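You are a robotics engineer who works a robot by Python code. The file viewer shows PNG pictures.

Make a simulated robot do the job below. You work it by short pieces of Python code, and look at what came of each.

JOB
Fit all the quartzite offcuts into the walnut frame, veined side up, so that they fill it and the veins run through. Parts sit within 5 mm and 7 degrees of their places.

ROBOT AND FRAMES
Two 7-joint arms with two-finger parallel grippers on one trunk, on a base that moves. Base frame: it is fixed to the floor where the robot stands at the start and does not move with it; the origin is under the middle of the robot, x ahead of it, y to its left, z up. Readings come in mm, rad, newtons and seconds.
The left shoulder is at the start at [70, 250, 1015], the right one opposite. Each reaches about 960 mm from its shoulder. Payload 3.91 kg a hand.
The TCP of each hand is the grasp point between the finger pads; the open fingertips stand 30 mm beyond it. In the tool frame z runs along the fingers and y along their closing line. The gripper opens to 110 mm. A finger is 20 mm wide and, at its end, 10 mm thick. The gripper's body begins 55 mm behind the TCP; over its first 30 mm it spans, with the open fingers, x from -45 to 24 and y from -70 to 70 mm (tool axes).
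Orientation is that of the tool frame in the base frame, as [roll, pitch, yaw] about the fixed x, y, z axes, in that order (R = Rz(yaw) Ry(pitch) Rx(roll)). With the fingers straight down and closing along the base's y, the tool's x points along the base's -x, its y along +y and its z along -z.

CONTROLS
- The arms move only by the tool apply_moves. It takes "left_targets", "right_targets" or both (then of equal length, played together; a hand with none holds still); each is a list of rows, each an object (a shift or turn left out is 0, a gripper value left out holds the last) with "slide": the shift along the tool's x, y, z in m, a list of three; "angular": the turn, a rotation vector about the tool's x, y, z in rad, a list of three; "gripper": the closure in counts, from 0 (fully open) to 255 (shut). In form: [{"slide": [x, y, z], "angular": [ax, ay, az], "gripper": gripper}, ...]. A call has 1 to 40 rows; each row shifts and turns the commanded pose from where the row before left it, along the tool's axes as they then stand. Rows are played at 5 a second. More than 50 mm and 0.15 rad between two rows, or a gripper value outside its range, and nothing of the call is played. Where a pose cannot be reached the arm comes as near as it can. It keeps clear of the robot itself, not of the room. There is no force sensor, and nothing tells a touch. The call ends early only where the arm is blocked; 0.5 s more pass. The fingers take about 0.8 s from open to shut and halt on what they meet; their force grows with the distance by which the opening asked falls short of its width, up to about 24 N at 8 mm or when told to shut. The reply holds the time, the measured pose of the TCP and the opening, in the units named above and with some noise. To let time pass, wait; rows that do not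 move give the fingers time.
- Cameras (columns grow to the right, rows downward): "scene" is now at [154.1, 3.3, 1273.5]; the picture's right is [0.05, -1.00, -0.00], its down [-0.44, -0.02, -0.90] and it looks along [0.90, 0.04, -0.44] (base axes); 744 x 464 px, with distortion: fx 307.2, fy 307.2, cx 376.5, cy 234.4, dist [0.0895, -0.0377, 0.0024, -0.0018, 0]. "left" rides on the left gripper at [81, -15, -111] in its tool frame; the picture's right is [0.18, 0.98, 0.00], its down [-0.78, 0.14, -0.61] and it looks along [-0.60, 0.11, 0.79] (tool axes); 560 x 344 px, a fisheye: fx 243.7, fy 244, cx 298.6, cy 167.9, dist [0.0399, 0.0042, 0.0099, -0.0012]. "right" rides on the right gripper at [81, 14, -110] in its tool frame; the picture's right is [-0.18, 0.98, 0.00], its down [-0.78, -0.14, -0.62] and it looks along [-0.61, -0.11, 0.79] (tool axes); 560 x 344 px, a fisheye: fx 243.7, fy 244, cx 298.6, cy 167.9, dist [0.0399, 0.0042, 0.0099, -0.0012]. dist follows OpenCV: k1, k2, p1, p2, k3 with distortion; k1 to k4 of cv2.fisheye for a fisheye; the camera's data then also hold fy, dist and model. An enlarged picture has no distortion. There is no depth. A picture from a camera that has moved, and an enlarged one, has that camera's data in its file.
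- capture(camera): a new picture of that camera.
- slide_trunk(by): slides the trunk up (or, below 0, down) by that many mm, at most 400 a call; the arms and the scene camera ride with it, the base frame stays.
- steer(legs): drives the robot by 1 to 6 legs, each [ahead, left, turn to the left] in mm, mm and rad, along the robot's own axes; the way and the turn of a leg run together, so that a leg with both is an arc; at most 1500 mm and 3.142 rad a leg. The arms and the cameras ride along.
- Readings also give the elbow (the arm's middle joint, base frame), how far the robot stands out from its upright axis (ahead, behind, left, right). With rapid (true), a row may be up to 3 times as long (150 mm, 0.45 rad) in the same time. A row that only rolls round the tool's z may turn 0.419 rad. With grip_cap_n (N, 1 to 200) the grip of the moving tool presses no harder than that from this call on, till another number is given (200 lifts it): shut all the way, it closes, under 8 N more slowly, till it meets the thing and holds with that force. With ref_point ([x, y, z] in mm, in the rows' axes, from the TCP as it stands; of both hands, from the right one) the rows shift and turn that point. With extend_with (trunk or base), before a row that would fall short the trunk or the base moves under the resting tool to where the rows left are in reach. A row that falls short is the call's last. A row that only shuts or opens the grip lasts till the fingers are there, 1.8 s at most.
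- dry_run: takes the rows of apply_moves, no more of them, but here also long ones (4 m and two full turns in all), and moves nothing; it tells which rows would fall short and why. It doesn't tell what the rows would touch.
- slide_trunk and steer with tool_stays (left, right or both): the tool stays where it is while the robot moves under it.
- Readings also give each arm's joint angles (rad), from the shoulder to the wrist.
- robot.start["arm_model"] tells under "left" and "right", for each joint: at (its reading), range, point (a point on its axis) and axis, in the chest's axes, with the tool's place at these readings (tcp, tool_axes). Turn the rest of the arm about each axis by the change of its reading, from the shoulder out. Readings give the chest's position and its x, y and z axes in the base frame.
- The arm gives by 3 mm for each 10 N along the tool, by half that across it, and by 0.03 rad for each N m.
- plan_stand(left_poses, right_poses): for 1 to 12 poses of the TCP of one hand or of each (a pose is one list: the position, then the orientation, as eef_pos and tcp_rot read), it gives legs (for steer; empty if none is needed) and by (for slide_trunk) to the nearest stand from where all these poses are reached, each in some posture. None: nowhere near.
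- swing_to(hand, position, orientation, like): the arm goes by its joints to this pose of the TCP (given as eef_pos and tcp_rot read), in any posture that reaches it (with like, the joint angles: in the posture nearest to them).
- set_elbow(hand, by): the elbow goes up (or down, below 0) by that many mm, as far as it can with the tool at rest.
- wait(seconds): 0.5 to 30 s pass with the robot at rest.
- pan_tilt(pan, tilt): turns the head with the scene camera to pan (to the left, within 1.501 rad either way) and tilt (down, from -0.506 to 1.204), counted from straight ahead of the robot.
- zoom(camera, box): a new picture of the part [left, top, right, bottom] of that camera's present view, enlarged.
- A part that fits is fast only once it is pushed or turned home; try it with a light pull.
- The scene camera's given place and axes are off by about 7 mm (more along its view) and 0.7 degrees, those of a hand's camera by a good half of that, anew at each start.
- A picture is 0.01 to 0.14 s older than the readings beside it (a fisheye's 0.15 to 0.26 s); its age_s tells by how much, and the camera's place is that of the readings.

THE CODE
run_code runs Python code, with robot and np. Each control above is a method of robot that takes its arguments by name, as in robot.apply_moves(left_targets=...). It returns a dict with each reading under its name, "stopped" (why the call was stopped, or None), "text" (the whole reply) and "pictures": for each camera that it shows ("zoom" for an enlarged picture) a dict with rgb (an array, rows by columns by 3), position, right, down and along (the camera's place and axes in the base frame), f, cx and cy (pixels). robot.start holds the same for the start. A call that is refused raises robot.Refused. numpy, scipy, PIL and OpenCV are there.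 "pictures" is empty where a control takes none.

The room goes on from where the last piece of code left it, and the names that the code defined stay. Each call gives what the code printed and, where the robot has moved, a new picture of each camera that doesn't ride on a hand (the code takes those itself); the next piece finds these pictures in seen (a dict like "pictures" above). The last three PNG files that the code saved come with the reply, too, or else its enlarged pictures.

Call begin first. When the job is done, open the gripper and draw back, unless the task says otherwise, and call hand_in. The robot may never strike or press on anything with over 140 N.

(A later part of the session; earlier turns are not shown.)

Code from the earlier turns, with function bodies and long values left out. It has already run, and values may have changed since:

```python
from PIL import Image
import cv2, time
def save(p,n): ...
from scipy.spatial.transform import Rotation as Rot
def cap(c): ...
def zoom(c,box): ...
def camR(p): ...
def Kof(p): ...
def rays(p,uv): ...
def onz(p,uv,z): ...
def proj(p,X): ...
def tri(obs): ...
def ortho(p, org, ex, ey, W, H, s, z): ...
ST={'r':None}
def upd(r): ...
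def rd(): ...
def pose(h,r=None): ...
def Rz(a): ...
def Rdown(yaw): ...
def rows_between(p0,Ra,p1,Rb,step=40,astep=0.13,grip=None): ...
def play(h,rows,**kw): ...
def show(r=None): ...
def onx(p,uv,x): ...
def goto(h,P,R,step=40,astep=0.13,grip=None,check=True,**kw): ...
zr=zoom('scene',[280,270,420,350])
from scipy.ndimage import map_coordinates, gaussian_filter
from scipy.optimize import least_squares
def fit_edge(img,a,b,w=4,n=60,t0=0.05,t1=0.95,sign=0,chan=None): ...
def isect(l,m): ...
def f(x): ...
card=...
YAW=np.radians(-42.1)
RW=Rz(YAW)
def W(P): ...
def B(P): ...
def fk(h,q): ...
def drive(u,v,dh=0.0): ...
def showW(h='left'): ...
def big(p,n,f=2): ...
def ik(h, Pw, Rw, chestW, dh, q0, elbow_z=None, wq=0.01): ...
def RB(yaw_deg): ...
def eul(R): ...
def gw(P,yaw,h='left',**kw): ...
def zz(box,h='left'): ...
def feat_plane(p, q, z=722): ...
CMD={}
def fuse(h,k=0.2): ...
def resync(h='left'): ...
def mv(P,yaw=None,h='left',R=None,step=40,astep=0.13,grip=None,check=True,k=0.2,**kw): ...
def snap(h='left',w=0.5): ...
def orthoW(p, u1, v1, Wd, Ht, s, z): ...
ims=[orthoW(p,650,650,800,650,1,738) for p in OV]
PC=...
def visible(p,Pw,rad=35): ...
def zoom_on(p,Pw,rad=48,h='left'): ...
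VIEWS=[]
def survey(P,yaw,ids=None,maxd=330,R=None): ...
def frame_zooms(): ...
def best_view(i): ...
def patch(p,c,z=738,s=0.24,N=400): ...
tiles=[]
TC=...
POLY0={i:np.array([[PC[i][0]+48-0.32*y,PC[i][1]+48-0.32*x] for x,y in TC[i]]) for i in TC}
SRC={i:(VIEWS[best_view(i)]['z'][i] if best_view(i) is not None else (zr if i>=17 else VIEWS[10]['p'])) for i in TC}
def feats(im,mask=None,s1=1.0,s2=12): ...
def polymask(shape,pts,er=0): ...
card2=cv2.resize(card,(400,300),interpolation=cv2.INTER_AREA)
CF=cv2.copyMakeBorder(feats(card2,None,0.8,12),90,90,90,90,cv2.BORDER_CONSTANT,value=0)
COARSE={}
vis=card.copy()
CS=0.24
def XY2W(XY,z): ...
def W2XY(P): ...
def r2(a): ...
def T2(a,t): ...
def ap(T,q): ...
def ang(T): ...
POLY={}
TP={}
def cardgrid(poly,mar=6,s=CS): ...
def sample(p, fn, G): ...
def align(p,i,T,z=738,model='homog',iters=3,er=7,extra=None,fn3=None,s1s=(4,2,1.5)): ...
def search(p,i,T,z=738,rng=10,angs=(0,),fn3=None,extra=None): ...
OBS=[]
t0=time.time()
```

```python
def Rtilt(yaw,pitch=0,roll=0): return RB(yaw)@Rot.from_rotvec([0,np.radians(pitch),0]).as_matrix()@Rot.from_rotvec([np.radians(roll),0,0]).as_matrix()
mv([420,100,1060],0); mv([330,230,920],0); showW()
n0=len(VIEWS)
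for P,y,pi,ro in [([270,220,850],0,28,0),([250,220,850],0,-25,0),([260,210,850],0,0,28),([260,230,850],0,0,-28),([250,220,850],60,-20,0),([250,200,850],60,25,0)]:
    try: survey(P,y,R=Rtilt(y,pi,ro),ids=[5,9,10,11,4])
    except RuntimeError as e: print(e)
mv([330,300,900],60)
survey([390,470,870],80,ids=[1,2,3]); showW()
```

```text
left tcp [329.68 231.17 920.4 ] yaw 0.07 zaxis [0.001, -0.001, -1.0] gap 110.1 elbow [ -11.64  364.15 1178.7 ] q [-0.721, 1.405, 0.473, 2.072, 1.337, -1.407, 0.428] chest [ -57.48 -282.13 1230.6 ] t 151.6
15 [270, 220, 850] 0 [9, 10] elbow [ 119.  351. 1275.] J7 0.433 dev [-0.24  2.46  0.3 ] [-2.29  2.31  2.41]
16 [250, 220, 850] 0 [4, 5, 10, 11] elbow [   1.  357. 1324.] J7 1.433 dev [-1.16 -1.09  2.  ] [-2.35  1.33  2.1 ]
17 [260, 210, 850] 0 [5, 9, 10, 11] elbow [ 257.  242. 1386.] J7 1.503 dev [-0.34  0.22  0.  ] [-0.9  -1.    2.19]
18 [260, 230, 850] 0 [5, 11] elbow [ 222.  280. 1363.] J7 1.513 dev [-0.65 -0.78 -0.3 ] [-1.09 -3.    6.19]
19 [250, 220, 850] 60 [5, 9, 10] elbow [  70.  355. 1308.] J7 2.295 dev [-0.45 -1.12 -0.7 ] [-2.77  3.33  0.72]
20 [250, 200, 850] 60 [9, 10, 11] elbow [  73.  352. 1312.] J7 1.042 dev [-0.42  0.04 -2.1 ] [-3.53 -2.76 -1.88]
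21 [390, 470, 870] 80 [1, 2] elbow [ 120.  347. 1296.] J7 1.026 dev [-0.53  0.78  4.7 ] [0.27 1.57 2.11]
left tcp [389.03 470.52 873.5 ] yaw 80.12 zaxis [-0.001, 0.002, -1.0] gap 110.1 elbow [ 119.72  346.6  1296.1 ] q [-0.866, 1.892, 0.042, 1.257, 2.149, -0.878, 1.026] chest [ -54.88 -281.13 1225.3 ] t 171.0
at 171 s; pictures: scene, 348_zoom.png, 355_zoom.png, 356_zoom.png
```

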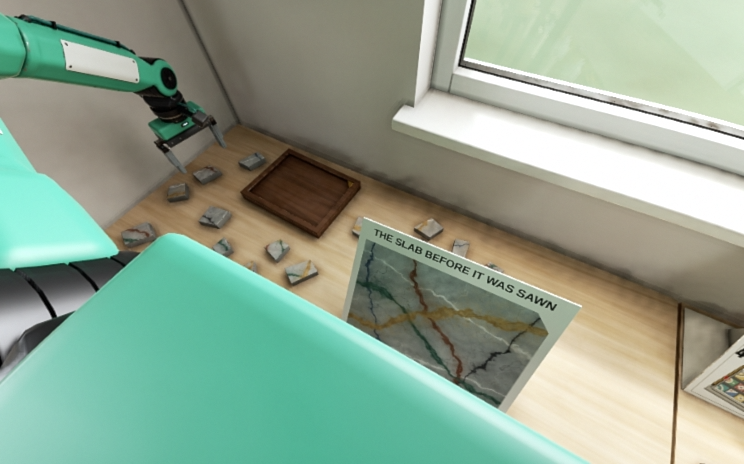

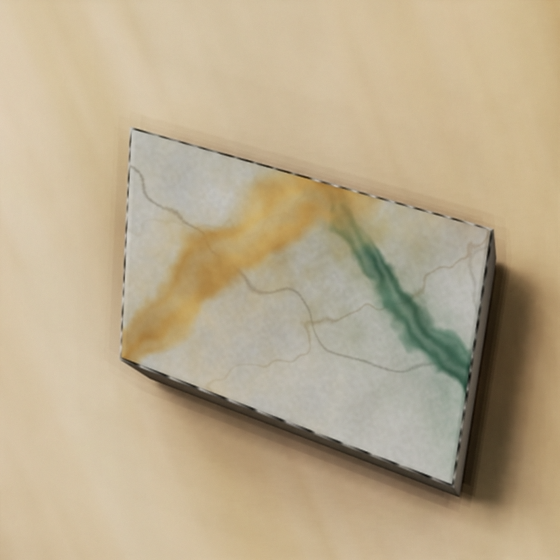

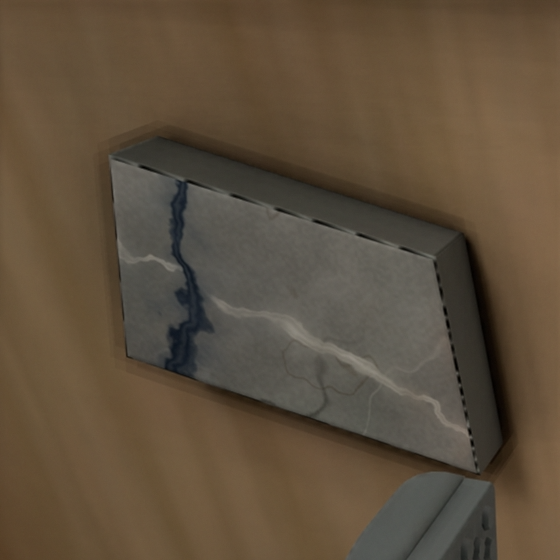

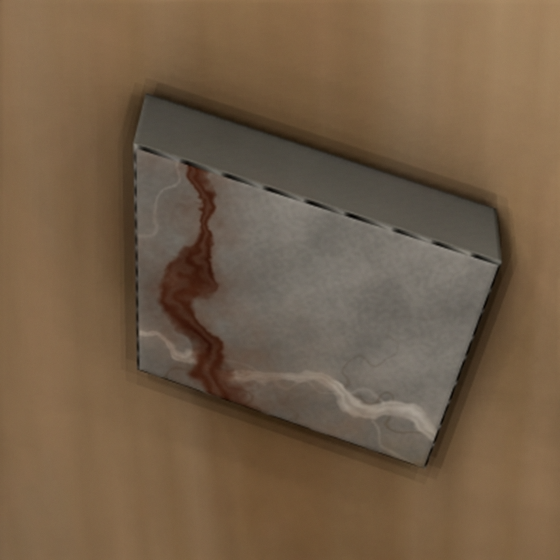

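```python
POLY[2]=np.array([[60,0],[123.5,0],[126,45],[71.5,41.5]])
sc,T,a=search(VIEWS[21]['z'][2],2,TP[2],angs=(-9,-6,-3,0,3,6,9),rng=14);print(sc,a);TP[2]=align(VIEWS[21]['z'][2],2,T,z=742,model='euclid')[0]
for k,v in enumerate(VIEWS):
    if k<n0: continue
    for i,z in v['z'].items():
        sc,T,a=search(z,i,TP[i],z=742,angs=(-2,0,2))
        T,ncc,im,m=align(z,i,T,z=742,model='affine')
        c=POLY[i].mean(0);q=c+0.6*(POLY[i]-c)
        OBS.append({'k':k,'i':i,'q':q,'uv':proj(z,B(XY2W(ap(T,q),742))),'z':z,'ncc':ncc,'T':T})
        if ncc<0.98: print(k,i,ncc)
ms=np.array([v['read'][1].T@(v['p']['position']-v['read'][0]) for v in VIEWS]);print(ms.mean(0),ms.std(0))
rs=Rot.from_matrix([v['read'][1].T@camR(v['p']) for v in VIEWS]);MR0=rs.mean().as_matrix();print(np.round(MR0.T,4).tolist(),(rs*rs.mean().inv()).as_rotvec().std(0)*1000)
MP0=ms.mean(0)
def tcp_from_cam(p):
    R=camR(p)@MR0.T; return p['position']-R@MP0,R
def avgpose(L,w=None):
    return np.average([a for a,b in L],axis=0,weights=w),Rot.from_matrix([b for a,b in L]).mean(w).as_matrix()
PRI=[avgpose([v['read'],tcp_from_cam(v['p'])]) for v in VIEWS]
ids=sorted({o['i'] for o in OBS}); nv=len(VIEWS)
def unpack(x):
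    return x[:3],x[3:6],x[6],x[7],x[8:8+3*len(ids)].reshape(-1,3),x[8+3*len(ids):].reshape(-1,6)
cen={i:POLY[i].mean(0) for i in POLY}
def fBA(x,split=False):
    dp,dr,zt,s,pp,vv=unpack(x);MP=MP0+dp;MR=MR0@Rot.from_rotvec(dr/1000).as_matrix();E=[]
    Rv=Rot.from_rotvec(vv[:,3:]/1000).as_matrix()
    for o in OBS:
        k=o['k'];j=ids.index(o['i']);P=PRI[k][0]+vv[k,:3];R=Rv[k]@PRI[k][1]
        X=B(XY2W((s*(o['q']-cen[o['i']]))@r2(pp[j,2]).T+pp[j,:2],zt))
        c=(X-(P+R@MP))@(R@MR);z=o['z']
        E.append(((c[:,:2]/c[:,2:]*z['f']+[z['cx'],z['cy']]-o['uv'])*c[:,2:]/z['f']).ravel())
    E=np.concatenate(E)
    if split: return E
    return np.r_[E/0.08,vv[:,:3].ravel()/0.7,vv[:,3:].ravel()/2.0,dp/4,dr/8]
x0=np.r_[np.zeros(6),742,1,np.array([[*ap(TP[i],cen[i])[0],ang(TP[i])] for i in ids]).ravel(),np.zeros(6*nv)]
t0=time.time();sol=least_squares(fBA,x0,loss='soft_l1',max_nfev=30,x_scale='jac');print(time.time()-t0)
dp,dr,zt,s,pp,vv=unpack(sol.x);cov=np.linalg.inv(sol.jac.T@sol.jac)
print('dp',dp,'dr',dr,'zt',zt,'s',round(s,4),'sd',np.round(np.sqrt(np.diag(cov))[:8],4).tolist(),'res',fBA(sol.x,True).std())
print(vv.std(0));
for k in range(nv):
    print(k,vv[k],'true-cmd',(PRI[k][0]+vv[k,:3]-VIEWS[k]['cmd'][0])@RW,Rot.from_matrix(Rot.from_rotvec(vv[k,3:]/1000).as_matrix()@PRI[k][1]@VIEWS[k]['cmd'][1].T).as_rotvec()@RW*1000)
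```

```text
0.9196194410324097 3
[  80.57  -14.61 -111.09] [0.84 1.07 0.92]
[[0.1782, 0.984, 0.0003], [-0.7758, 0.1406, -0.6151], [-0.6053, 0.1094, 0.7884]] [1.41 1.08 1.38]
28.96339988708496
dp [-0.23 -0.32  0.08] dr [-0.47 -0.64 -1.09] zt 741.8898709058187 s 1.0074 sd [0.5748, 0.4919, 1.0981, 1.1507, 1.6251, 1.777, 1.0937, 0.0033] res 0.3102766577802549
[1.02 0.89 0.67 3.52 2.95 2.62]
0 [ 1.76  0.9   0.34  2.54 -2.61 -1.72] true-cmd [-0.18  2.14  0.06] [ 6.27  0.72 -6.63]
1 [ 0.67  0.25 -0.12 -2.32 -2.43 -2.33] true-cmd [-0.13  0.15  1.02] [-1.71 -4.49 -1.18]
2 [ 1.34 -0.8  -0.15 -2.57 -3.54  7.3 ] true-cmd [ 1.62  0.81 -0.81] [-0.02 -6.79  8.61]
3 [-0.87 -1.42 -0.03 -3.23  0.19 -0.83] true-cmd [ 1.63 -0.77  0.29] [-1.64 -1.02  0.81]
4 [ 0.06  0.39  0.72 -0.24  2.17 -0.75] true-cmd [2.38 1.75 0.02] [-1.15  3.7   0.48]
5 [-1.37 -0.48  2.07 -0.45  1.23 -1.63] true-cmd [-0.84 -0.11  2.19] [-1.51 -0.37 -2.1 ]
6 [-1.25  0.9  -0.22  3.74  9.06 -2.83] true-cmd [-1.37 -1.55 -0.17] [-3.3  10.27 -0.19]
7 [-1.16  1.91 -0.01  8.65  4.39  0.44] true-cmd [-3.27 -0.82  0.94] [ 2.14 10.84  3.41]
8 [ 1.79  1.75  1.21  8.27 -1.35 -2.72] true-cmd [2.64 1.94 1.55] [9.46 6.23 0.22]
9 [-0.22  0.62  0.92  1.84  1.67 -1.07] true-cmd [0.59 1.76 0.92] [ 2.54 -0.73 -6.44]
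10 [ 0.24  0.65 -0.06  2.96 -0.85  2.92] true-cmd [0.58 0.19 0.37] [ 3.89 -1.81 -2.96]
11 [ 0.91 -0.89  0.31 -1.67  2.89  0.53] true-cmd [ 1.22 -1.69 -1.06] [-0.01  0.44  0.83]
12 [-0. -0. -0.  0. -0. -0.] true-cmd [-0.18  0.03 -0.02] [ 1.17 -1.24 -3.96]
13 [ 0.56  0.92 -0.96  4.03 -1.38  0.29] true-cmd [-0.36  2.31 -0.6 ] [ 1.35 -0.39 -3.68]
14 [ 0.15 -0.09 -0.   -0.37 -0.39 -0.3 ] true-cmd [1.13 0.9  0.01] [-1.5  -2.84 -3.52]
15 [-1.39 -0.85  0.02  4.84  2.74  0.21] true-cmd [-1.01 -0.46  0.03] [1.52 6.96 1.2 ]
16 [-0.15 -1.03  0.77 -2.85 -4.03 -1.48] true-cmd [-0.18 -1.2   2.37] [ 0.34 -3.83 -0.74]
17 [-0.52 -1.41  1.45 -5.55  3.14 -1.43] true-cmd [ 0.19 -2.11  1.81] [-6.99 -2.16 -0.34]
18 [ 0.61  0.03  0.06  0.22 -1.89  0.05] true-cmd [-0.49  0.13  0.34] [-1.   -3.34  2.74]
19 [ 2.41  0.23  1.22  2.43 -2.28  1.47] true-cmd [1.62 1.13 0.75] [2.3  3.49 0.66]
20 [ 0.16 -0.15  0.52 -1.52 -0.98 -0.66] true-cmd [ 0.15 -0.02  0.19] [-0.27 -3.86 -2.17]
21 [ 0.08  0.13 -0.07 -0.01 -0.53  7.26] true-cmd [-1.13  0.86  2.44] [ 1.94  0.39 10.24]
at 171 s; pictures: none, as the robot has not moved
```

```python
def gn(f,x,it=6,eps=1e-4):
    for _ in range(it):
        r=f(x);J=np.stack([(f(x+eps*e)-r)/eps for e in np.eye(len(x))],1)
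        d=np.linalg.lstsq(J,-r,rcond=None)[0];x=x+d
        if np.abs(d).max()<1e-3: break
    return x,np.linalg.inv(J.T@J),f(x)
x,cov,r=gn(fBA,x0,5)
dp,dr,zt,s,pp,vv=unpack(x)
print('dp',dp,'dr',dr,'zt',zt,'s',round(s,4),'sd',np.round(np.sqrt(np.diag(cov))[:8],4).tolist(),'res',fBA(x,True).std())
print(vv.std(0));
for k in range(nv):
    print(k,vv[k],'true-cmd',(PRI[k][0]+vv[k,:3]-VIEWS[k]['cmd'][0])@RW,Rot.from_matrix(Rot.from_rotvec(vv[k,3:]/1000).as_matrix()@PRI[k][1]@VIEWS[k]['cmd'][1].T).as_rotvec()@RW*1000)
```

```text
dp [-2.71 -1.83  4.43] dr [-0.38 -1.52 -0.4 ] zt 740.2533223770747 s 0.9947 sd [0.258, 0.2566, 0.6777, 0.6572, 1.0252, 1.1536, 0.686, 0.0015] res 0.025997922475074327
[0.22 0.44 0.37 0.75 0.51 0.72]
0 [-0.06  0.38  0.11  0.64  0.31 -0.95] true-cmd [-1.19  0.54 -0.18] [ 2.89  1.61 -5.86]
1 [-0.19 -0.14 -0.17 -1.13  0.25 -0.55] true-cmd [-0.5  -0.72  0.97] [-2.62 -1.7   0.6 ]
2 [ 0.32 -0.91 -0.7   0.42 -0.59  2.05] true-cmd [ 0.94  0.05 -1.36] [ 0.22 -2.6   3.36]
3 [-0.05  0.01 -0.59 -0.11  0.31 -0.61] true-cmd [ 1.29  0.84 -0.27] [0.59 1.16 1.03]
4 [-0.46  0.44  0.39 -0.63  0.27  0.16] true-cmd [ 1.96  1.44 -0.31] [-0.17  2.03  1.4 ]
5 [ 0.14 -1.41 -0.13  1.69 -0.39 -1.14] true-cmd [ 0.91  0.22 -0.01] [ 1.17 -0.14 -1.61]
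6 [ 0.5   0.23 -0.05 -0.63  1.18  0.78] true-cmd [ 0.38 -0.88 -0.01] [-1.27  1.49  3.42]
7 [-0.27  0.1  -0.38  0.09 -0.31  0.39] true-cmd [-1.4  -1.57  0.58] [-1.08  1.62  3.35]
8 [ 0.15  0.4   0.65 -0.53  0.16 -0.73] true-cmd [ 2.32 -0.16  0.99] [1.91 1.46 2.21]
9 [ 0.19  0.03  0.31 -0.55  0.43 -0.01] true-cmd [1.3 1.6 0.3] [ 1.61 -3.26 -5.37]
10 [ 0.25 -0.43  0.02  1.1   1.48  0.48] true-cmd [ 1.31 -0.6   0.45] [ 0.94 -1.34 -5.39]
11 [ 0.1   0.15  0.09  0.72 -0.2  -0.71] true-cmd [-0.08 -1.46 -1.28] [ 3.84 -0.26 -0.41]
12 [ 0.  0.  0.  0. -0.  0.] true-cmd [-0.18  0.03 -0.02] [ 1.17 -1.24 -3.96]
13 [-0.12  0.12 -0.28  0.19  0.07  0.35] true-cmd [-0.32  1.26  0.09] [-2.47 -1.9  -3.61]
14 [ 0.12 -0.12  0.28 -1.29  0.43 -0.62] true-cmd [1.14 0.86 0.29] [-2.73 -2.85 -3.83]
15 [-0.43  0.14  0.19 -0.1   0.43  0.25] true-cmd [-0.97  0.92  0.19] [-0.6   1.93  1.24]
16 [-0.04  0.23 -0.73 -0.44 -0.23 -0.31] true-cmd [-0.94 -0.19  0.86] [-0.42  0.6   0.43]
17 [ 0.06 -0.03 -0.11 -0.26  0.05  0.57] true-cmd [-0.31 -0.69  0.24] [-0.99 -0.91  1.66]
18 [ 0.09 -0.02  0.17 -0.46  0.07  0.13] true-cmd [-0.84 -0.26  0.44] [-2.82 -2.33  2.83]
19 [-0.03  0.3   0.32  1.   -0.14  0.72] true-cmd [-0.24 -0.46 -0.14] [-0.21  4.12 -0.1 ]
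20 [-0.05  0.68  0.7  -0.89  0.41  0.82] true-cmd [-0.56  0.46  0.36] [-0.73 -2.41 -0.68]
21 [-0.21 -0.14 -0.08  0.64 -0.83 -0.2 ] true-cmd [-1.17  0.47  2.43] [2.63 0.6  2.78]
at 171 s; pictures: none, as the robot has not moved
```

```python
MP=MP0+dp;MR=MR0@Rot.from_rotvec(dr/1000).as_matrix();ZT=zt;SC=s
def withpose(p,P,R):
    q=dict(p);Rc=R@MR;q['position']=P+R@MP;q['right'],q['down'],q['along']=Rc.T;q['tcp']=(P,R);return q
VP=[(PRI[k][0]+vv[k,:3],Rot.from_rotvec(vv[k,3:]/1000).as_matrix()@PRI[k][1]) for k in range(nv)]
S2=np.diag([SC,SC,1.])
for j,i in enumerate(ids): TP[i]=T2(pp[j,2],pp[j,:2])@S2@T2(0,-cen[i])
EDG={}
tiles=[]
for i in ids:
    obs=[o for o in OBS if o['i']==i]
    best=None;EDG[i]=[[] for _ in POLY[i]]
    for o in obs:
        p=withpose(o['z'],*VP[o['k']]);T=o['T']
        T,ncc,_,_=align(p,i,TP[i],z=ZT,model='affine',iters=2,s1s=(1.5,))
        s_=0.12;G,lo=cardgrid(POLY[i],8,s_);im,ok=sample(p,lambda q:B(XY2W(ap(T,q),ZT)),G)
        d=np.linalg.norm(p['position']-B(XY2W(ap(T,cen[i]),ZT))[0])
        if best is None or d<best[0]: best=(d,im,lo,p,T)
    d,im,lo,p,T=best; EDG[i]=best
    im=im.copy();cv2.polylines(im,[np.round((POLY[i]/0.12-lo)*16).astype(np.int32)],True,(255,0,255),1,cv2.LINE_AA,4)
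    t=np.zeros((560,740,3),np.uint8);t[:min(560,im.shape[0]),:min(740,im.shape[1])]=im[:560,:740];cv2.putText(t,str(i),(5,25),0,1,(255,0,0),2);tiles.append(t)
Image.fromarray(np.vstack([np.hstack(tiles[0:2]),np.hstack(tiles[8:10])])).save('a.png')
```

```text
at 171 s; pictures: a.png
```

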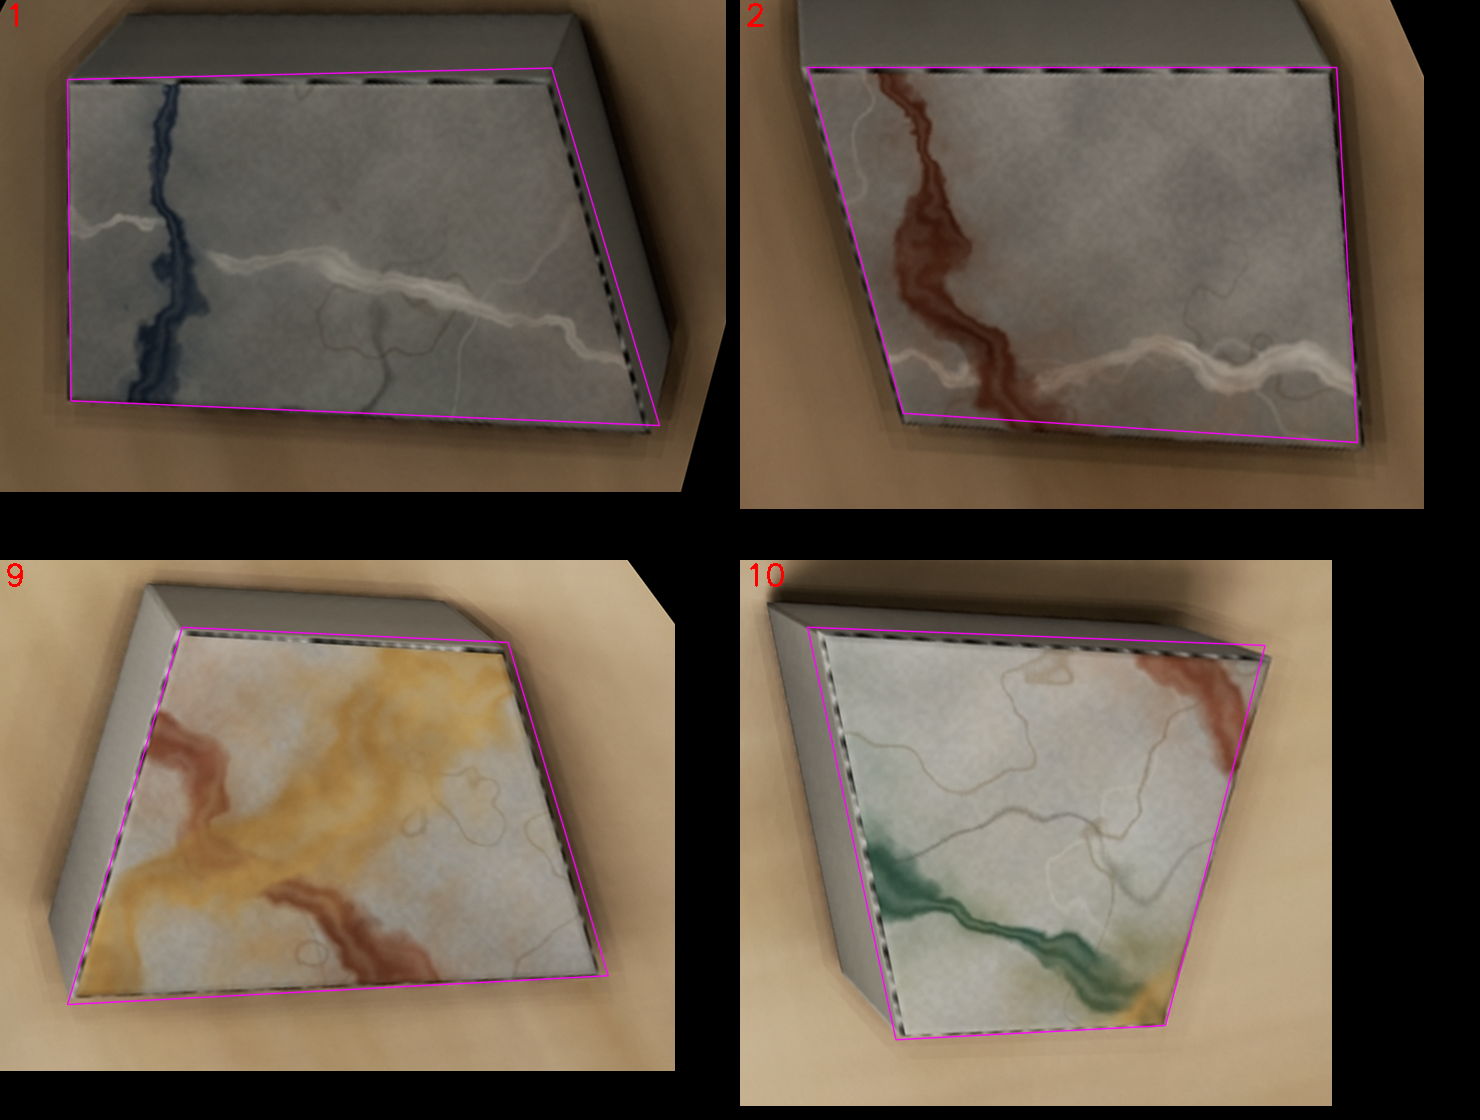

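```python
def fit_poly(im,pts,s_,rng=2.0):
    g=np.log(im.astype(float)+10); lines=[];n=len(pts);c=pts.mean(0)
    for j in range(n):
        a,b=pts[j],pts[(j+1)%n];d=(b-a)/np.linalg.norm(b-a);nn=np.array([d[1],-d[0]])
        if nn@(a-c)<0: nn=-nn
        t=np.linspace(0.08,0.92,120);offs=np.arange(-rng-0.6,rng+0.6,0.06)/s_
        Q=a+(b-a)*t[:,None,None]+offs[None,:,None]*nn
        S=np.stack([map_coordinates(g[...,k],[Q[...,1],Q[...,0]],order=1,mode='nearest') for k in range(3)],-1)
        E=np.sqrt(np.linalg.norm(np.gradient(S,axis=1),axis=2)); E=gaussian_filter(E,(0,2.5))
        best=(-1,)
        for o0 in range(10,len(offs)-10):
            o1=np.arange(10,len(offs)-10)
            idx=np.round(o0+(o1[:,None]-o0)*np.linspace(0,1,120)[None]).astype(int)
            sc=E[np.arange(120)[None],idx].mean(1);k=sc.argmax()
            if sc[k]>best[0]: best=(sc[k],o0,o1[k])
        A=a+(b-a)*0.08+offs[best[1]]*nn;Bq=a+(b-a)*0.92+offs[best[2]]*nn
        lines.append(np.cross([*A,1],[*Bq,1]))
    return np.array([isect(lines[j-1],lines[j]) for j in range(n)])
PF={};tiles=[]
for i in ids:
    d,im,lo,p,T=EDG[i]
    q=fit_poly(im,POLY[i]/0.12-lo,0.12);PF[i]=(q+lo)*0.12
    k=np.argmin(PF[i].sum(1));PF[i]=np.roll(PF[i],-k,0)
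    print(i,np.round(PF[i],1).tolist())
    im=im.copy();cv2.polylines(im,[np.round(q*16).astype(np.int32)],True,(255,0,255),1,cv2.LINE_AA,4)
    t=np.zeros((620,740,3),np.uint8);t[:min(620,im.shape[0]),:min(740,im.shape[1])]=im[:620,:740];cv2.putText(t,str(i),(5,25),0,1,(255,0,0),2);tiles.append(cv2.resize(t,None,fx=0.6,fy=0.6,interpolation=cv2.INTER_AREA))
Image.fromarray(np.vstack([np.hstack(tiles[j*4:j*4+4]) for j in range(4)])).save('a.png')
vis=cv2.resize(cv2.copyMakeBorder(card,20,20,20,20,cv2.BORDER_CONSTANT),None,fx=1.5,fy=1.5)
for i in ids: cv2.polylines(vis,[np.round((PF[i]/CS+20)*1.5*16).astype(np.int32)],True,(255,0,255),1,cv2.LINE_AA,4)
Image.fromarray(vis).save('b.png')
```

```text
1 [[0.8, 0.6], [58.2, 0.7], [70.0, 42.4], [0.9, 38.5]]
2 [[59.9, 0.7], [122.6, 0.7], [126.6, 45.9], [71.6, 42.5]]
3 [[0.8, 128.6], [49.8, 132.2], [42.9, 179.3], [0.8, 179.3]]
4 [[183.4, 86.9], [239.1, 84.6], [239.2, 145.1], [188.7, 141.2]]
5 [[193.9, 143.2], [239.3, 146.6], [239.2, 179.4], [201.9, 179.3]]
6 [[119.3, 89.6], [181.9, 86.9], [187.3, 141.1], [123.3, 136.2]]
7 [[142.2, 48.2], [193.5, 51.3], [187.4, 85.4], [153.6, 86.8]]
8 [[195.0, 51.4], [239.2, 54.0], [239.2, 83.1], [189.1, 85.1]]
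9 [[101.8, 46.0], [140.5, 48.1], [152.1, 86.8], [89.2, 89.3]]
10 [[46.8, 42.6], [100.4, 45.9], [87.6, 89.6], [56.6, 90.6]]
11 [[51.4, 92.2], [118.0, 89.8], [121.7, 136.2], [56.3, 131.4]]
12 [[0.8, 39.9], [45.1, 42.5], [55.0, 90.9], [0.7, 93.1]]
13 [[175.0, 0.8], [219.8, 0.8], [239.3, 19.9], [239.4, 52.4], [186.9, 49.2]]
14 [[124.0, 0.6], [173.6, 0.7], [185.4, 49.3], [127.9, 45.8]]
15 [[0.9, 94.6], [49.6, 92.6], [54.7, 131.1], [0.7, 126.9]]
16 [[155.5, 140.2], [192.7, 143.0], [200.8, 179.6], [145.9, 179.7]]
at 171 s; pictures: a.png, b.png
```

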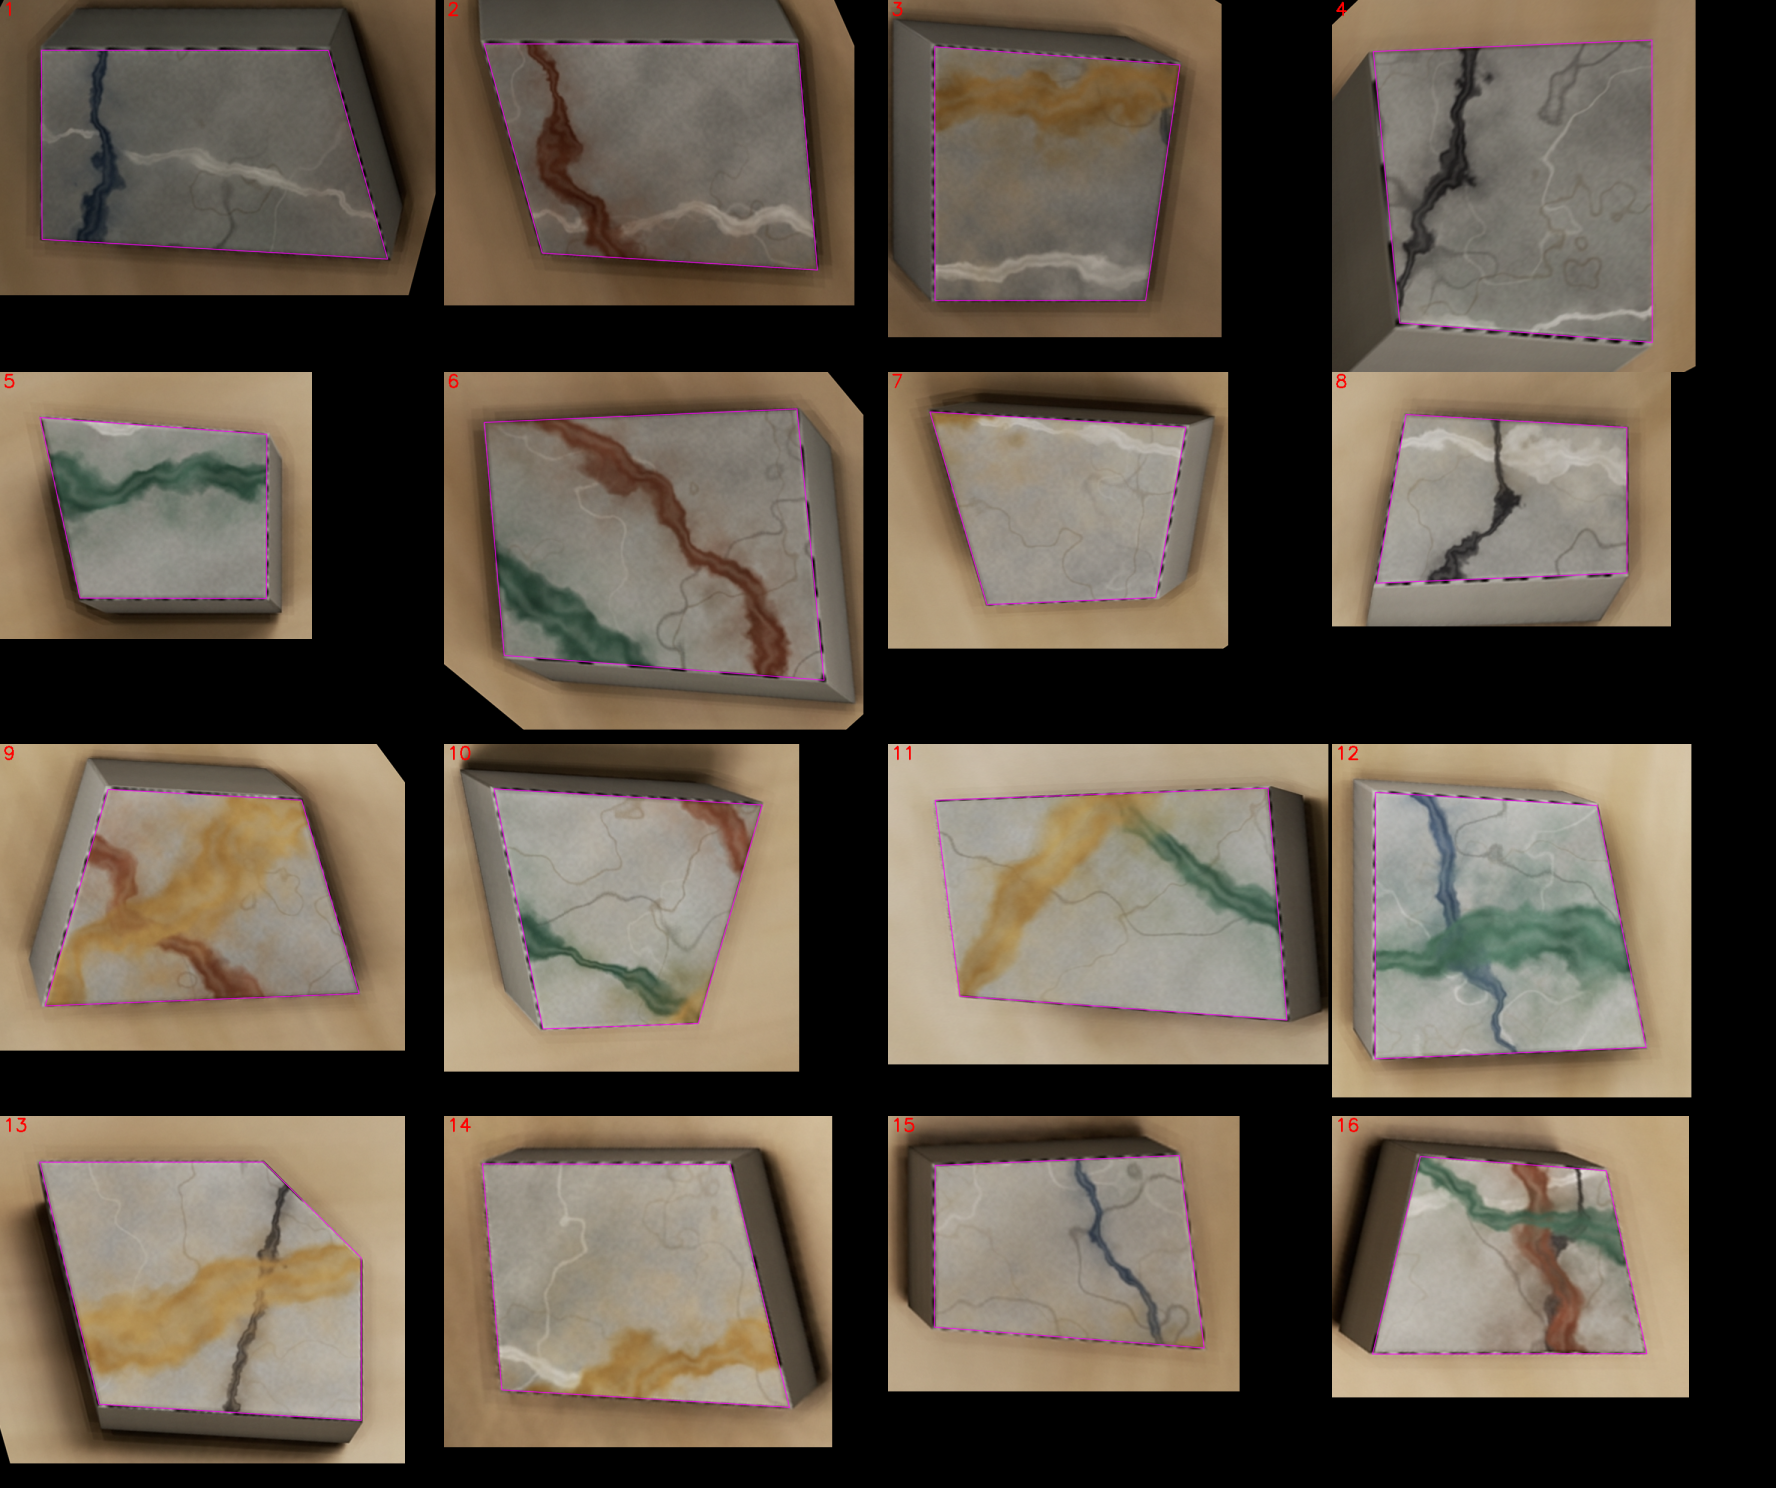

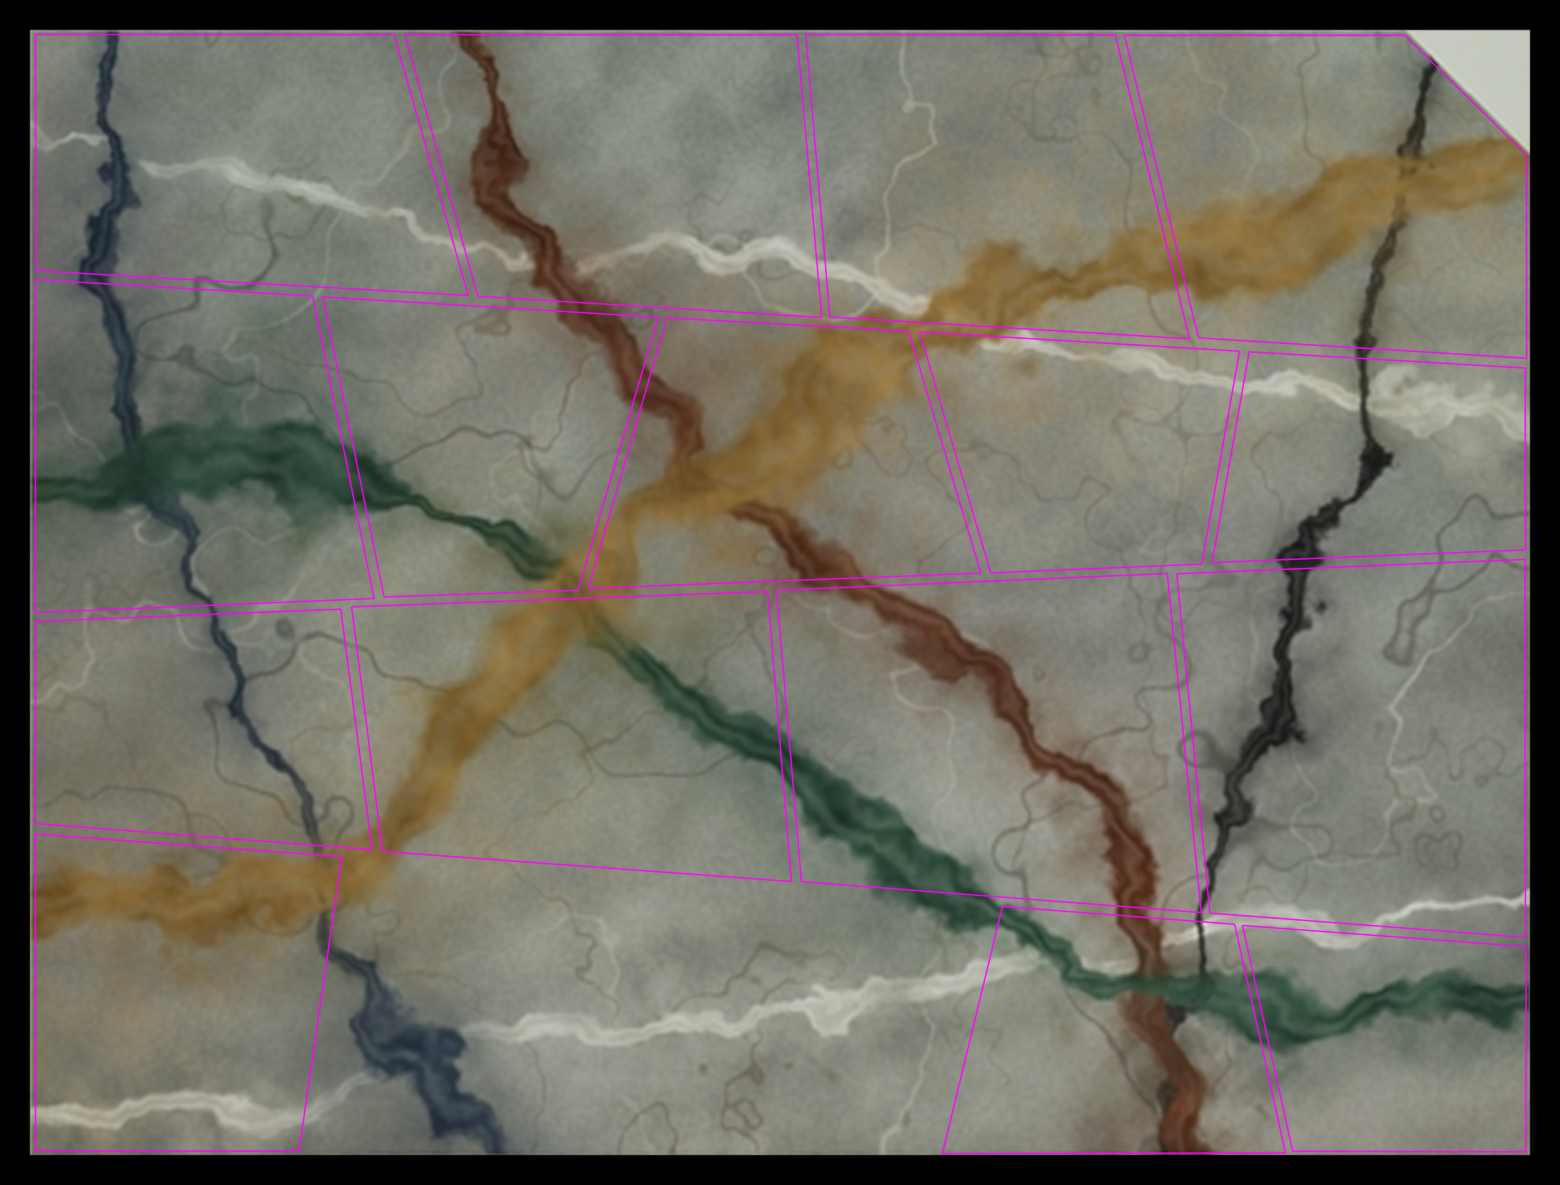

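```python
def snapc(h='left',w=0.6):
    p=snap(h,w); P,R=avgpose([p['read'],tcp_from_cam(p)]); return withpose(p,P,R)
def zoomc(p,Pw,rad=48): return withpose(zoom_on(p,Pw,rad),*p['tcp'])
FC={'nl':(400,378),'nr':(388,136),'fr':(570,128),'fl':(582,368)}
FV=[]
def frame_view(P,yaw,names,R=None):
    mv(P,yaw,R=R); p=snapc(); v={'p':p}
    for n in names: v[n]=zoomc(p,[*FC[n],745],40)
    FV.append(v); return v
mv([400,400,900],45)
frame_view([400,360,850],0,['nl']);frame_view([510,340,850],0,['fl']);frame_view([510,150,850],0,['fr']);frame_view([400,150,850],0,['nr'])
showW()
ims=[cv2.resize(patch(v[n],FC[n],745,0.15,500),(500,500)) for v in FV for n in v if n!='p']
Image.fromarray(np.vstack([np.hstack([ims[1],ims[2]]),np.hstack([ims[0],ims[3]])])).save('a.png')
Image.fromarray(np.vstack([np.hstack([FV[1]['fl']['rgb'],FV[2]['fr']['rgb']]),np.hstack([FV[0]['nl']['rgb'],FV[3]['nr']['rgb']])])).save('b.png')
```

```text
Traceback (most recent call last):
  File "code35", line 12, in <module>
    frame_view([400,360,850],0,['nl']);frame_view([510,340,850],0,['fl']);frame_view([510,150,850],0,['fr']);frame_view([400,150,850],0,['nr'])
                                       ~~~~~~~~~~^^^^^^^^^^^^^^^^^^^^^^^^
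  File "code35", line 8, in frame_view
    mv(P,yaw,R=R); p=snapc(); v={'p':p}
    ~~^^^^^^^^^^^
  File "code23", line 20, in mv
    raise RuntimeError('NOT MOVED: '+t)
RuntimeError: NOT MOVED: left hand would fall short: row 3 (row 3: joint 1 at its end (1 is at the shoulder); short by 3.0 mm and 0.0 rad; another posture of the arm reaches the last pose; with extend_with the robot looks for a place from which the rows are in reach)
at 175 s; pictures: scene, 364_zoom.png
```

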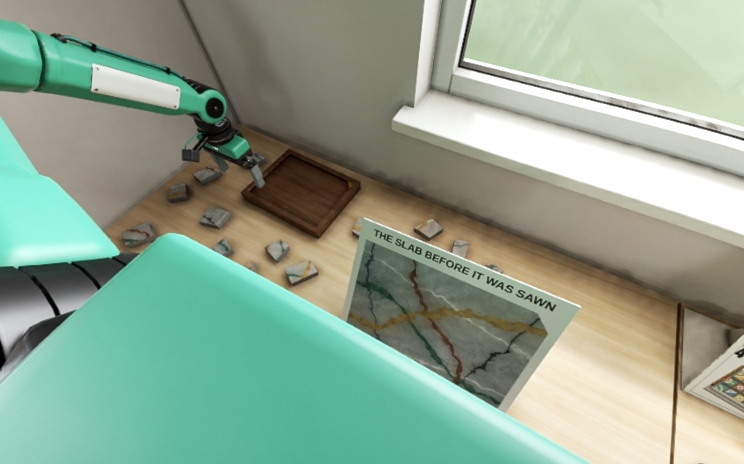

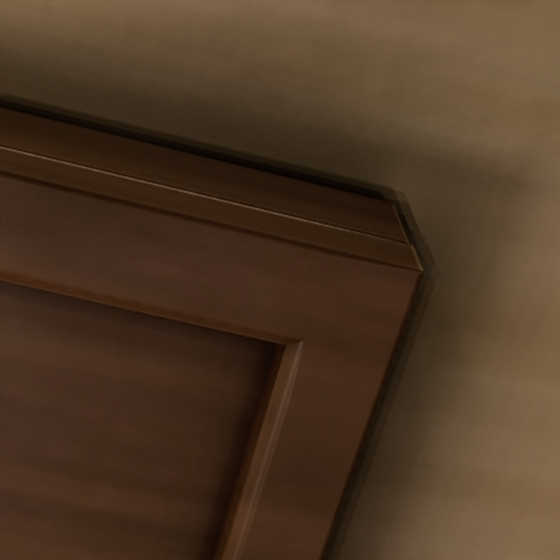

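```python
showW()
mv([370,200,980],0); showW()
def reposture(P,yaw,ez,q0=None):
    ch=W(ST['r']['chest position']);dh=ST['r']['robot x, y, heading'][2]-YAW
    q,e,pts=ik('left',P,Rdown(np.radians(yaw)),ch,dh,np.array([1.96,1.3,-2.2,2.0,1.6,-1.3,0.6]) if q0 is None else q0,elbow_z=ez);print(q,e,pts[3])
    r=upd(robot.swing_to(hand='left',position=B(P).tolist(),orientation=eul(RB(yaw)),like=q.tolist()))
    CMD['left']=(B(P),RB(yaw));fuse('left');showW()
reposture([370,200,980],0,1270)
```

```text
left tcp [398.87 361.48 850.7 ] yaw 0.13 zaxis [0.003, 0.0, -1.0] gap 110.1 elbow [ 120.02  351.04 1287.9 ] q [-0.897, 1.878, 0.15, 1.545, 1.857, -0.82, 0.028] chest [ -55.62 -281.8  1226.9 ] t 174.7
left tcp [369.66 199.91 980.1 ] yaw 0.13 zaxis [0.003, 0.002, -1.0] gap 110.1 elbow [  93.7   326.18 1383.7 ] q [-0.365, 2.03, -0.101, 2.073, 1.756, -0.942, 0.508] chest [ -56.26 -281.84 1228.5 ] t 176.5
[ 2.35  1.5  -2.56  2.06  1.52 -1.37  0.54] 0.08801097219104763 [  48.31  367.64 1245.21]
left tcp [370.62 199.29 978.9 ] yaw -0.22 zaxis [-0.003, -0.003, -1.0] gap 110.1 elbow [  41.61  367.12 1231.2 ] q [1.716, 1.538, -1.892, 2.061, 1.494, -1.414, 0.527] chest [ -55.79 -282.36 1232.1 ] t 183.2
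at 183 s; pictures: scene
```

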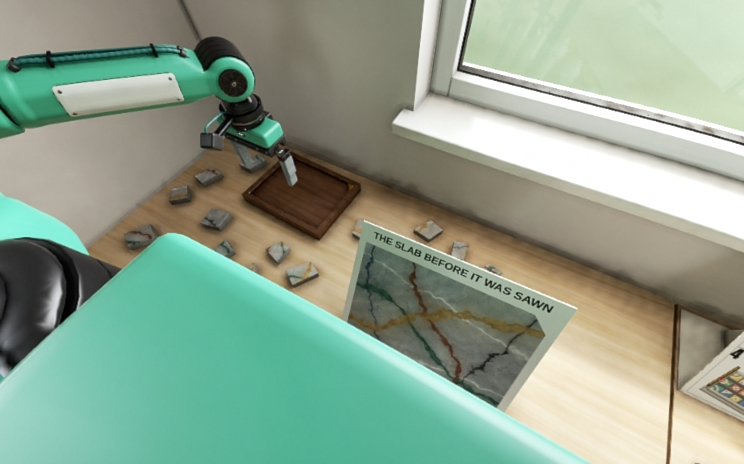

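```python
frame_view([400,150,850],0,['nr']);showW()
frame_view([510,150,850],0,['fr']);showW()
frame_view([510,340,850],0,['fl']);showW()
FD={n:v[n] for v in FV for n in v if n!='p'}
Image.fromarray(np.vstack([np.hstack([FD['fl']['rgb'],FD['fr']['rgb']]),np.hstack([FD['nl']['rgb'],FD['nr']['rgb']])])).point(lambda x:min(255,x*1.8)).save('b.png')
big(FV[2]['p'],'a.png')
```

```text
left tcp [401.91 149.   851.3 ] yaw -0.1 zaxis [-0.005, -0.002, -1.0] gap 110.1 elbow [ 138.09  347.15 1215.9 ] q [1.51, 1.29, -2.025, 1.943, 1.354, -1.103, 0.705] chest [ -55.86 -280.8  1229.5 ] t 185.1
left tcp [509.48 148.08 849.6 ] yaw 0.01 zaxis [0.002, 0.001, -1.0] gap 110.1 elbow [ 215.98  311.06 1206.6 ] q [1.527, 1.073, -1.995, 1.628, 1.515, -1.107, 0.569] chest [ -56.32 -281.49 1225.3 ] t 186.7
left tcp [509.43 342.79 851.8 ] yaw 0.01 zaxis [0.002, 0.001, -1.0] gap 110.1 elbow [ 170.89  332.18 1200.9 ] q [1.464, 1.201, -1.927, 1.258, 1.679, -1.121, 0.038] chest [ -55.03 -281.27 1224.2 ] t 188.8
at 189 s; pictures: scene, b.png, a.png
```

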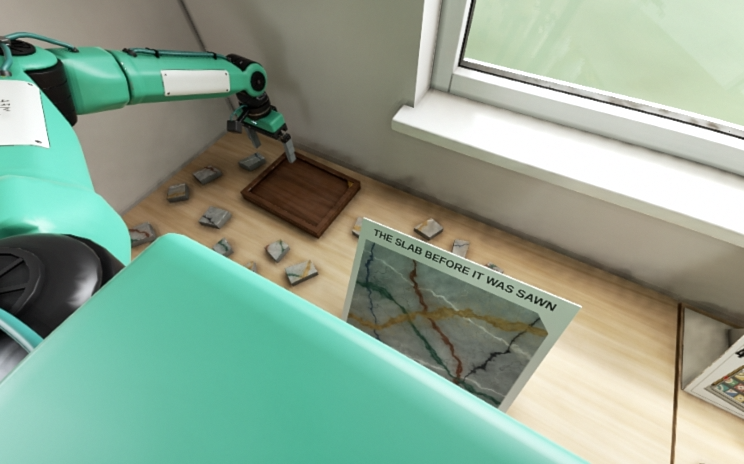

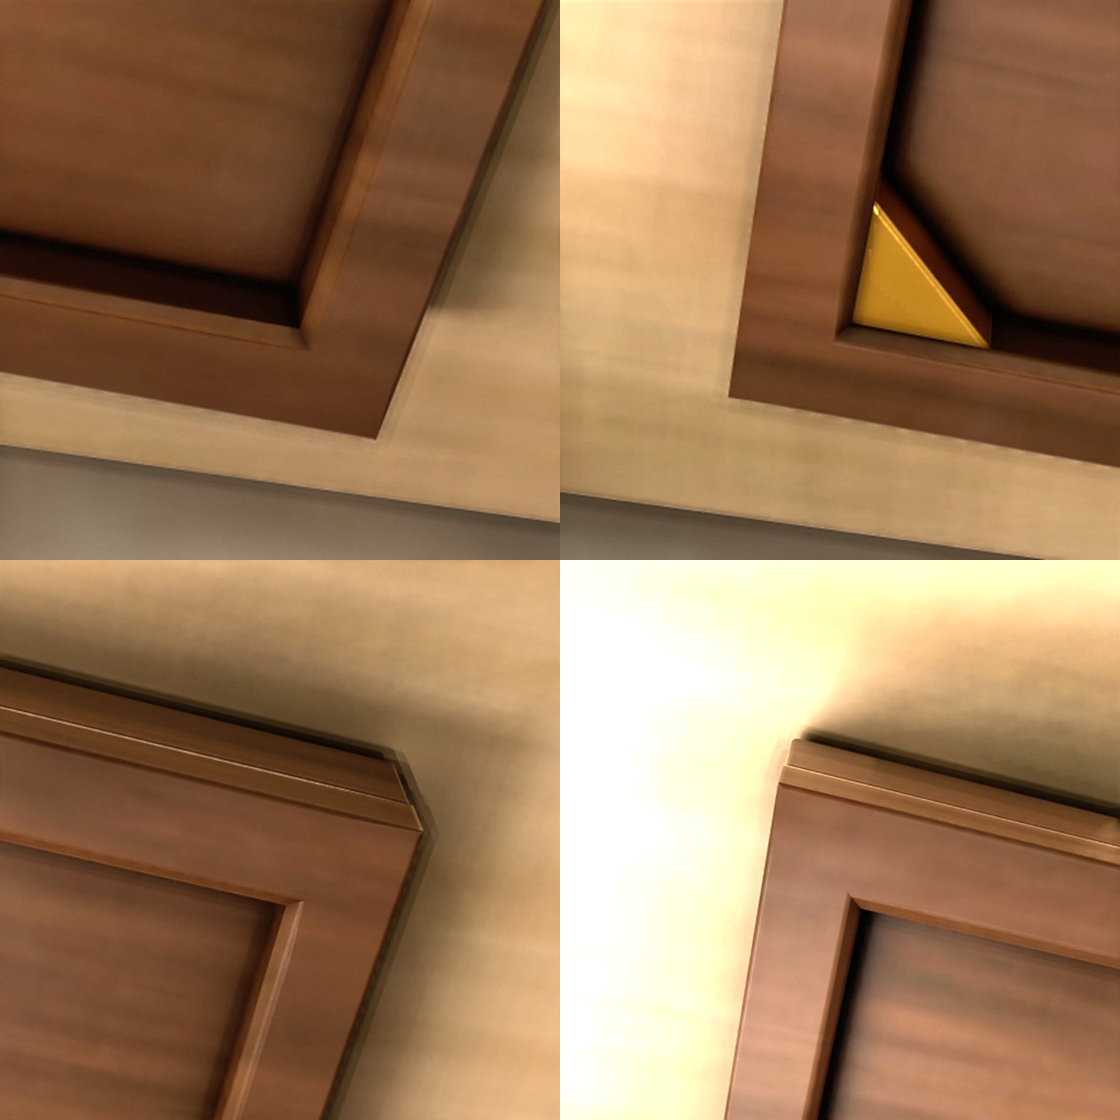

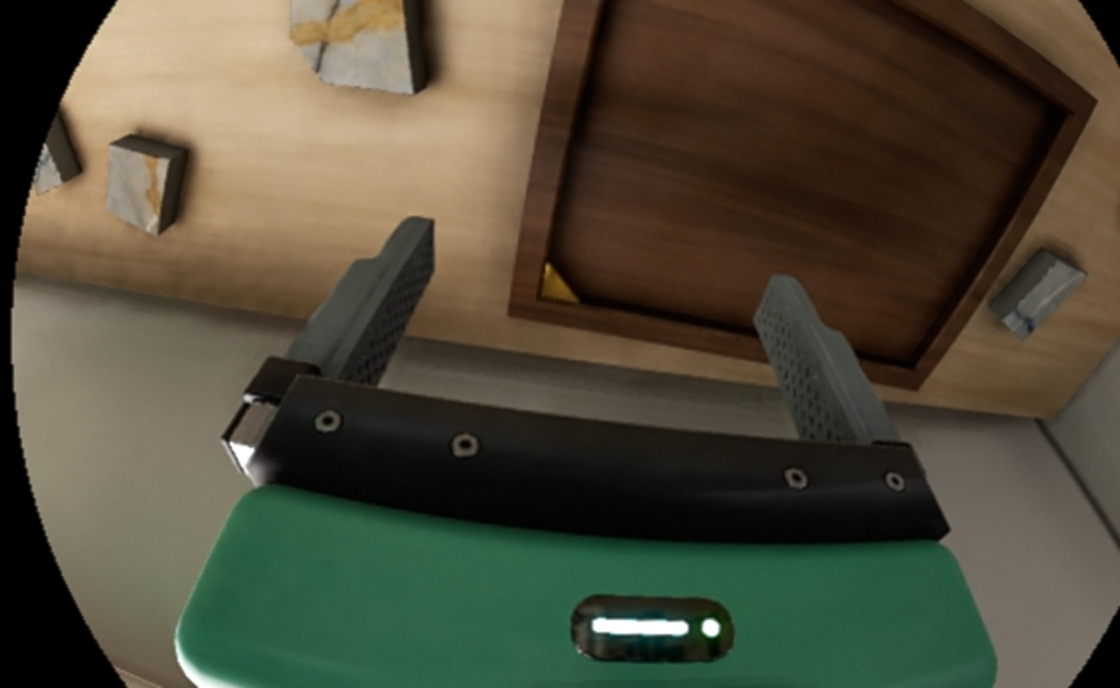

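```python
v1=frame_view([480,300,870],90,['nl','fl']);showW()
mv([470,250,880],0)
v2=frame_view([480,200,870],-90,['nr','fr']);showW()
Image.fromarray(np.vstack([np.hstack([v1['fl']['rgb'],v2['fr']['rgb']]),np.hstack([v1['nl']['rgb'],v2['nr']['rgb']])])).point(lambda x:min(255,x*1.8)).save('b.png')
big(v1['p'],'a.png');big(v2['p'],'c.png')
```

```text
left tcp [480.31 300.43 870.  ] yaw 90.03 zaxis [0.0, -0.001, -1.0] gap 110.1 elbow [ 139.78  347.07 1215.5 ] q [1.529, 1.279, -1.957, 1.48, 1.599, -1.141, 1.766] chest [ -56.37 -281.13 1226.  ] t 192.5
left tcp [480.87 199.58 869.2 ] yaw -89.83 zaxis [0.002, 0.006, -1.0] gap 110.1 elbow [ 168.32  337.27 1213.2 ] q [1.503, 1.213, -1.923, 1.67, 1.494, -1.159, -1.091] chest [ -54.68 -282.7  1228.2 ] t 199.1
at 199 s; pictures: scene, b.png, a.png, c.png
```

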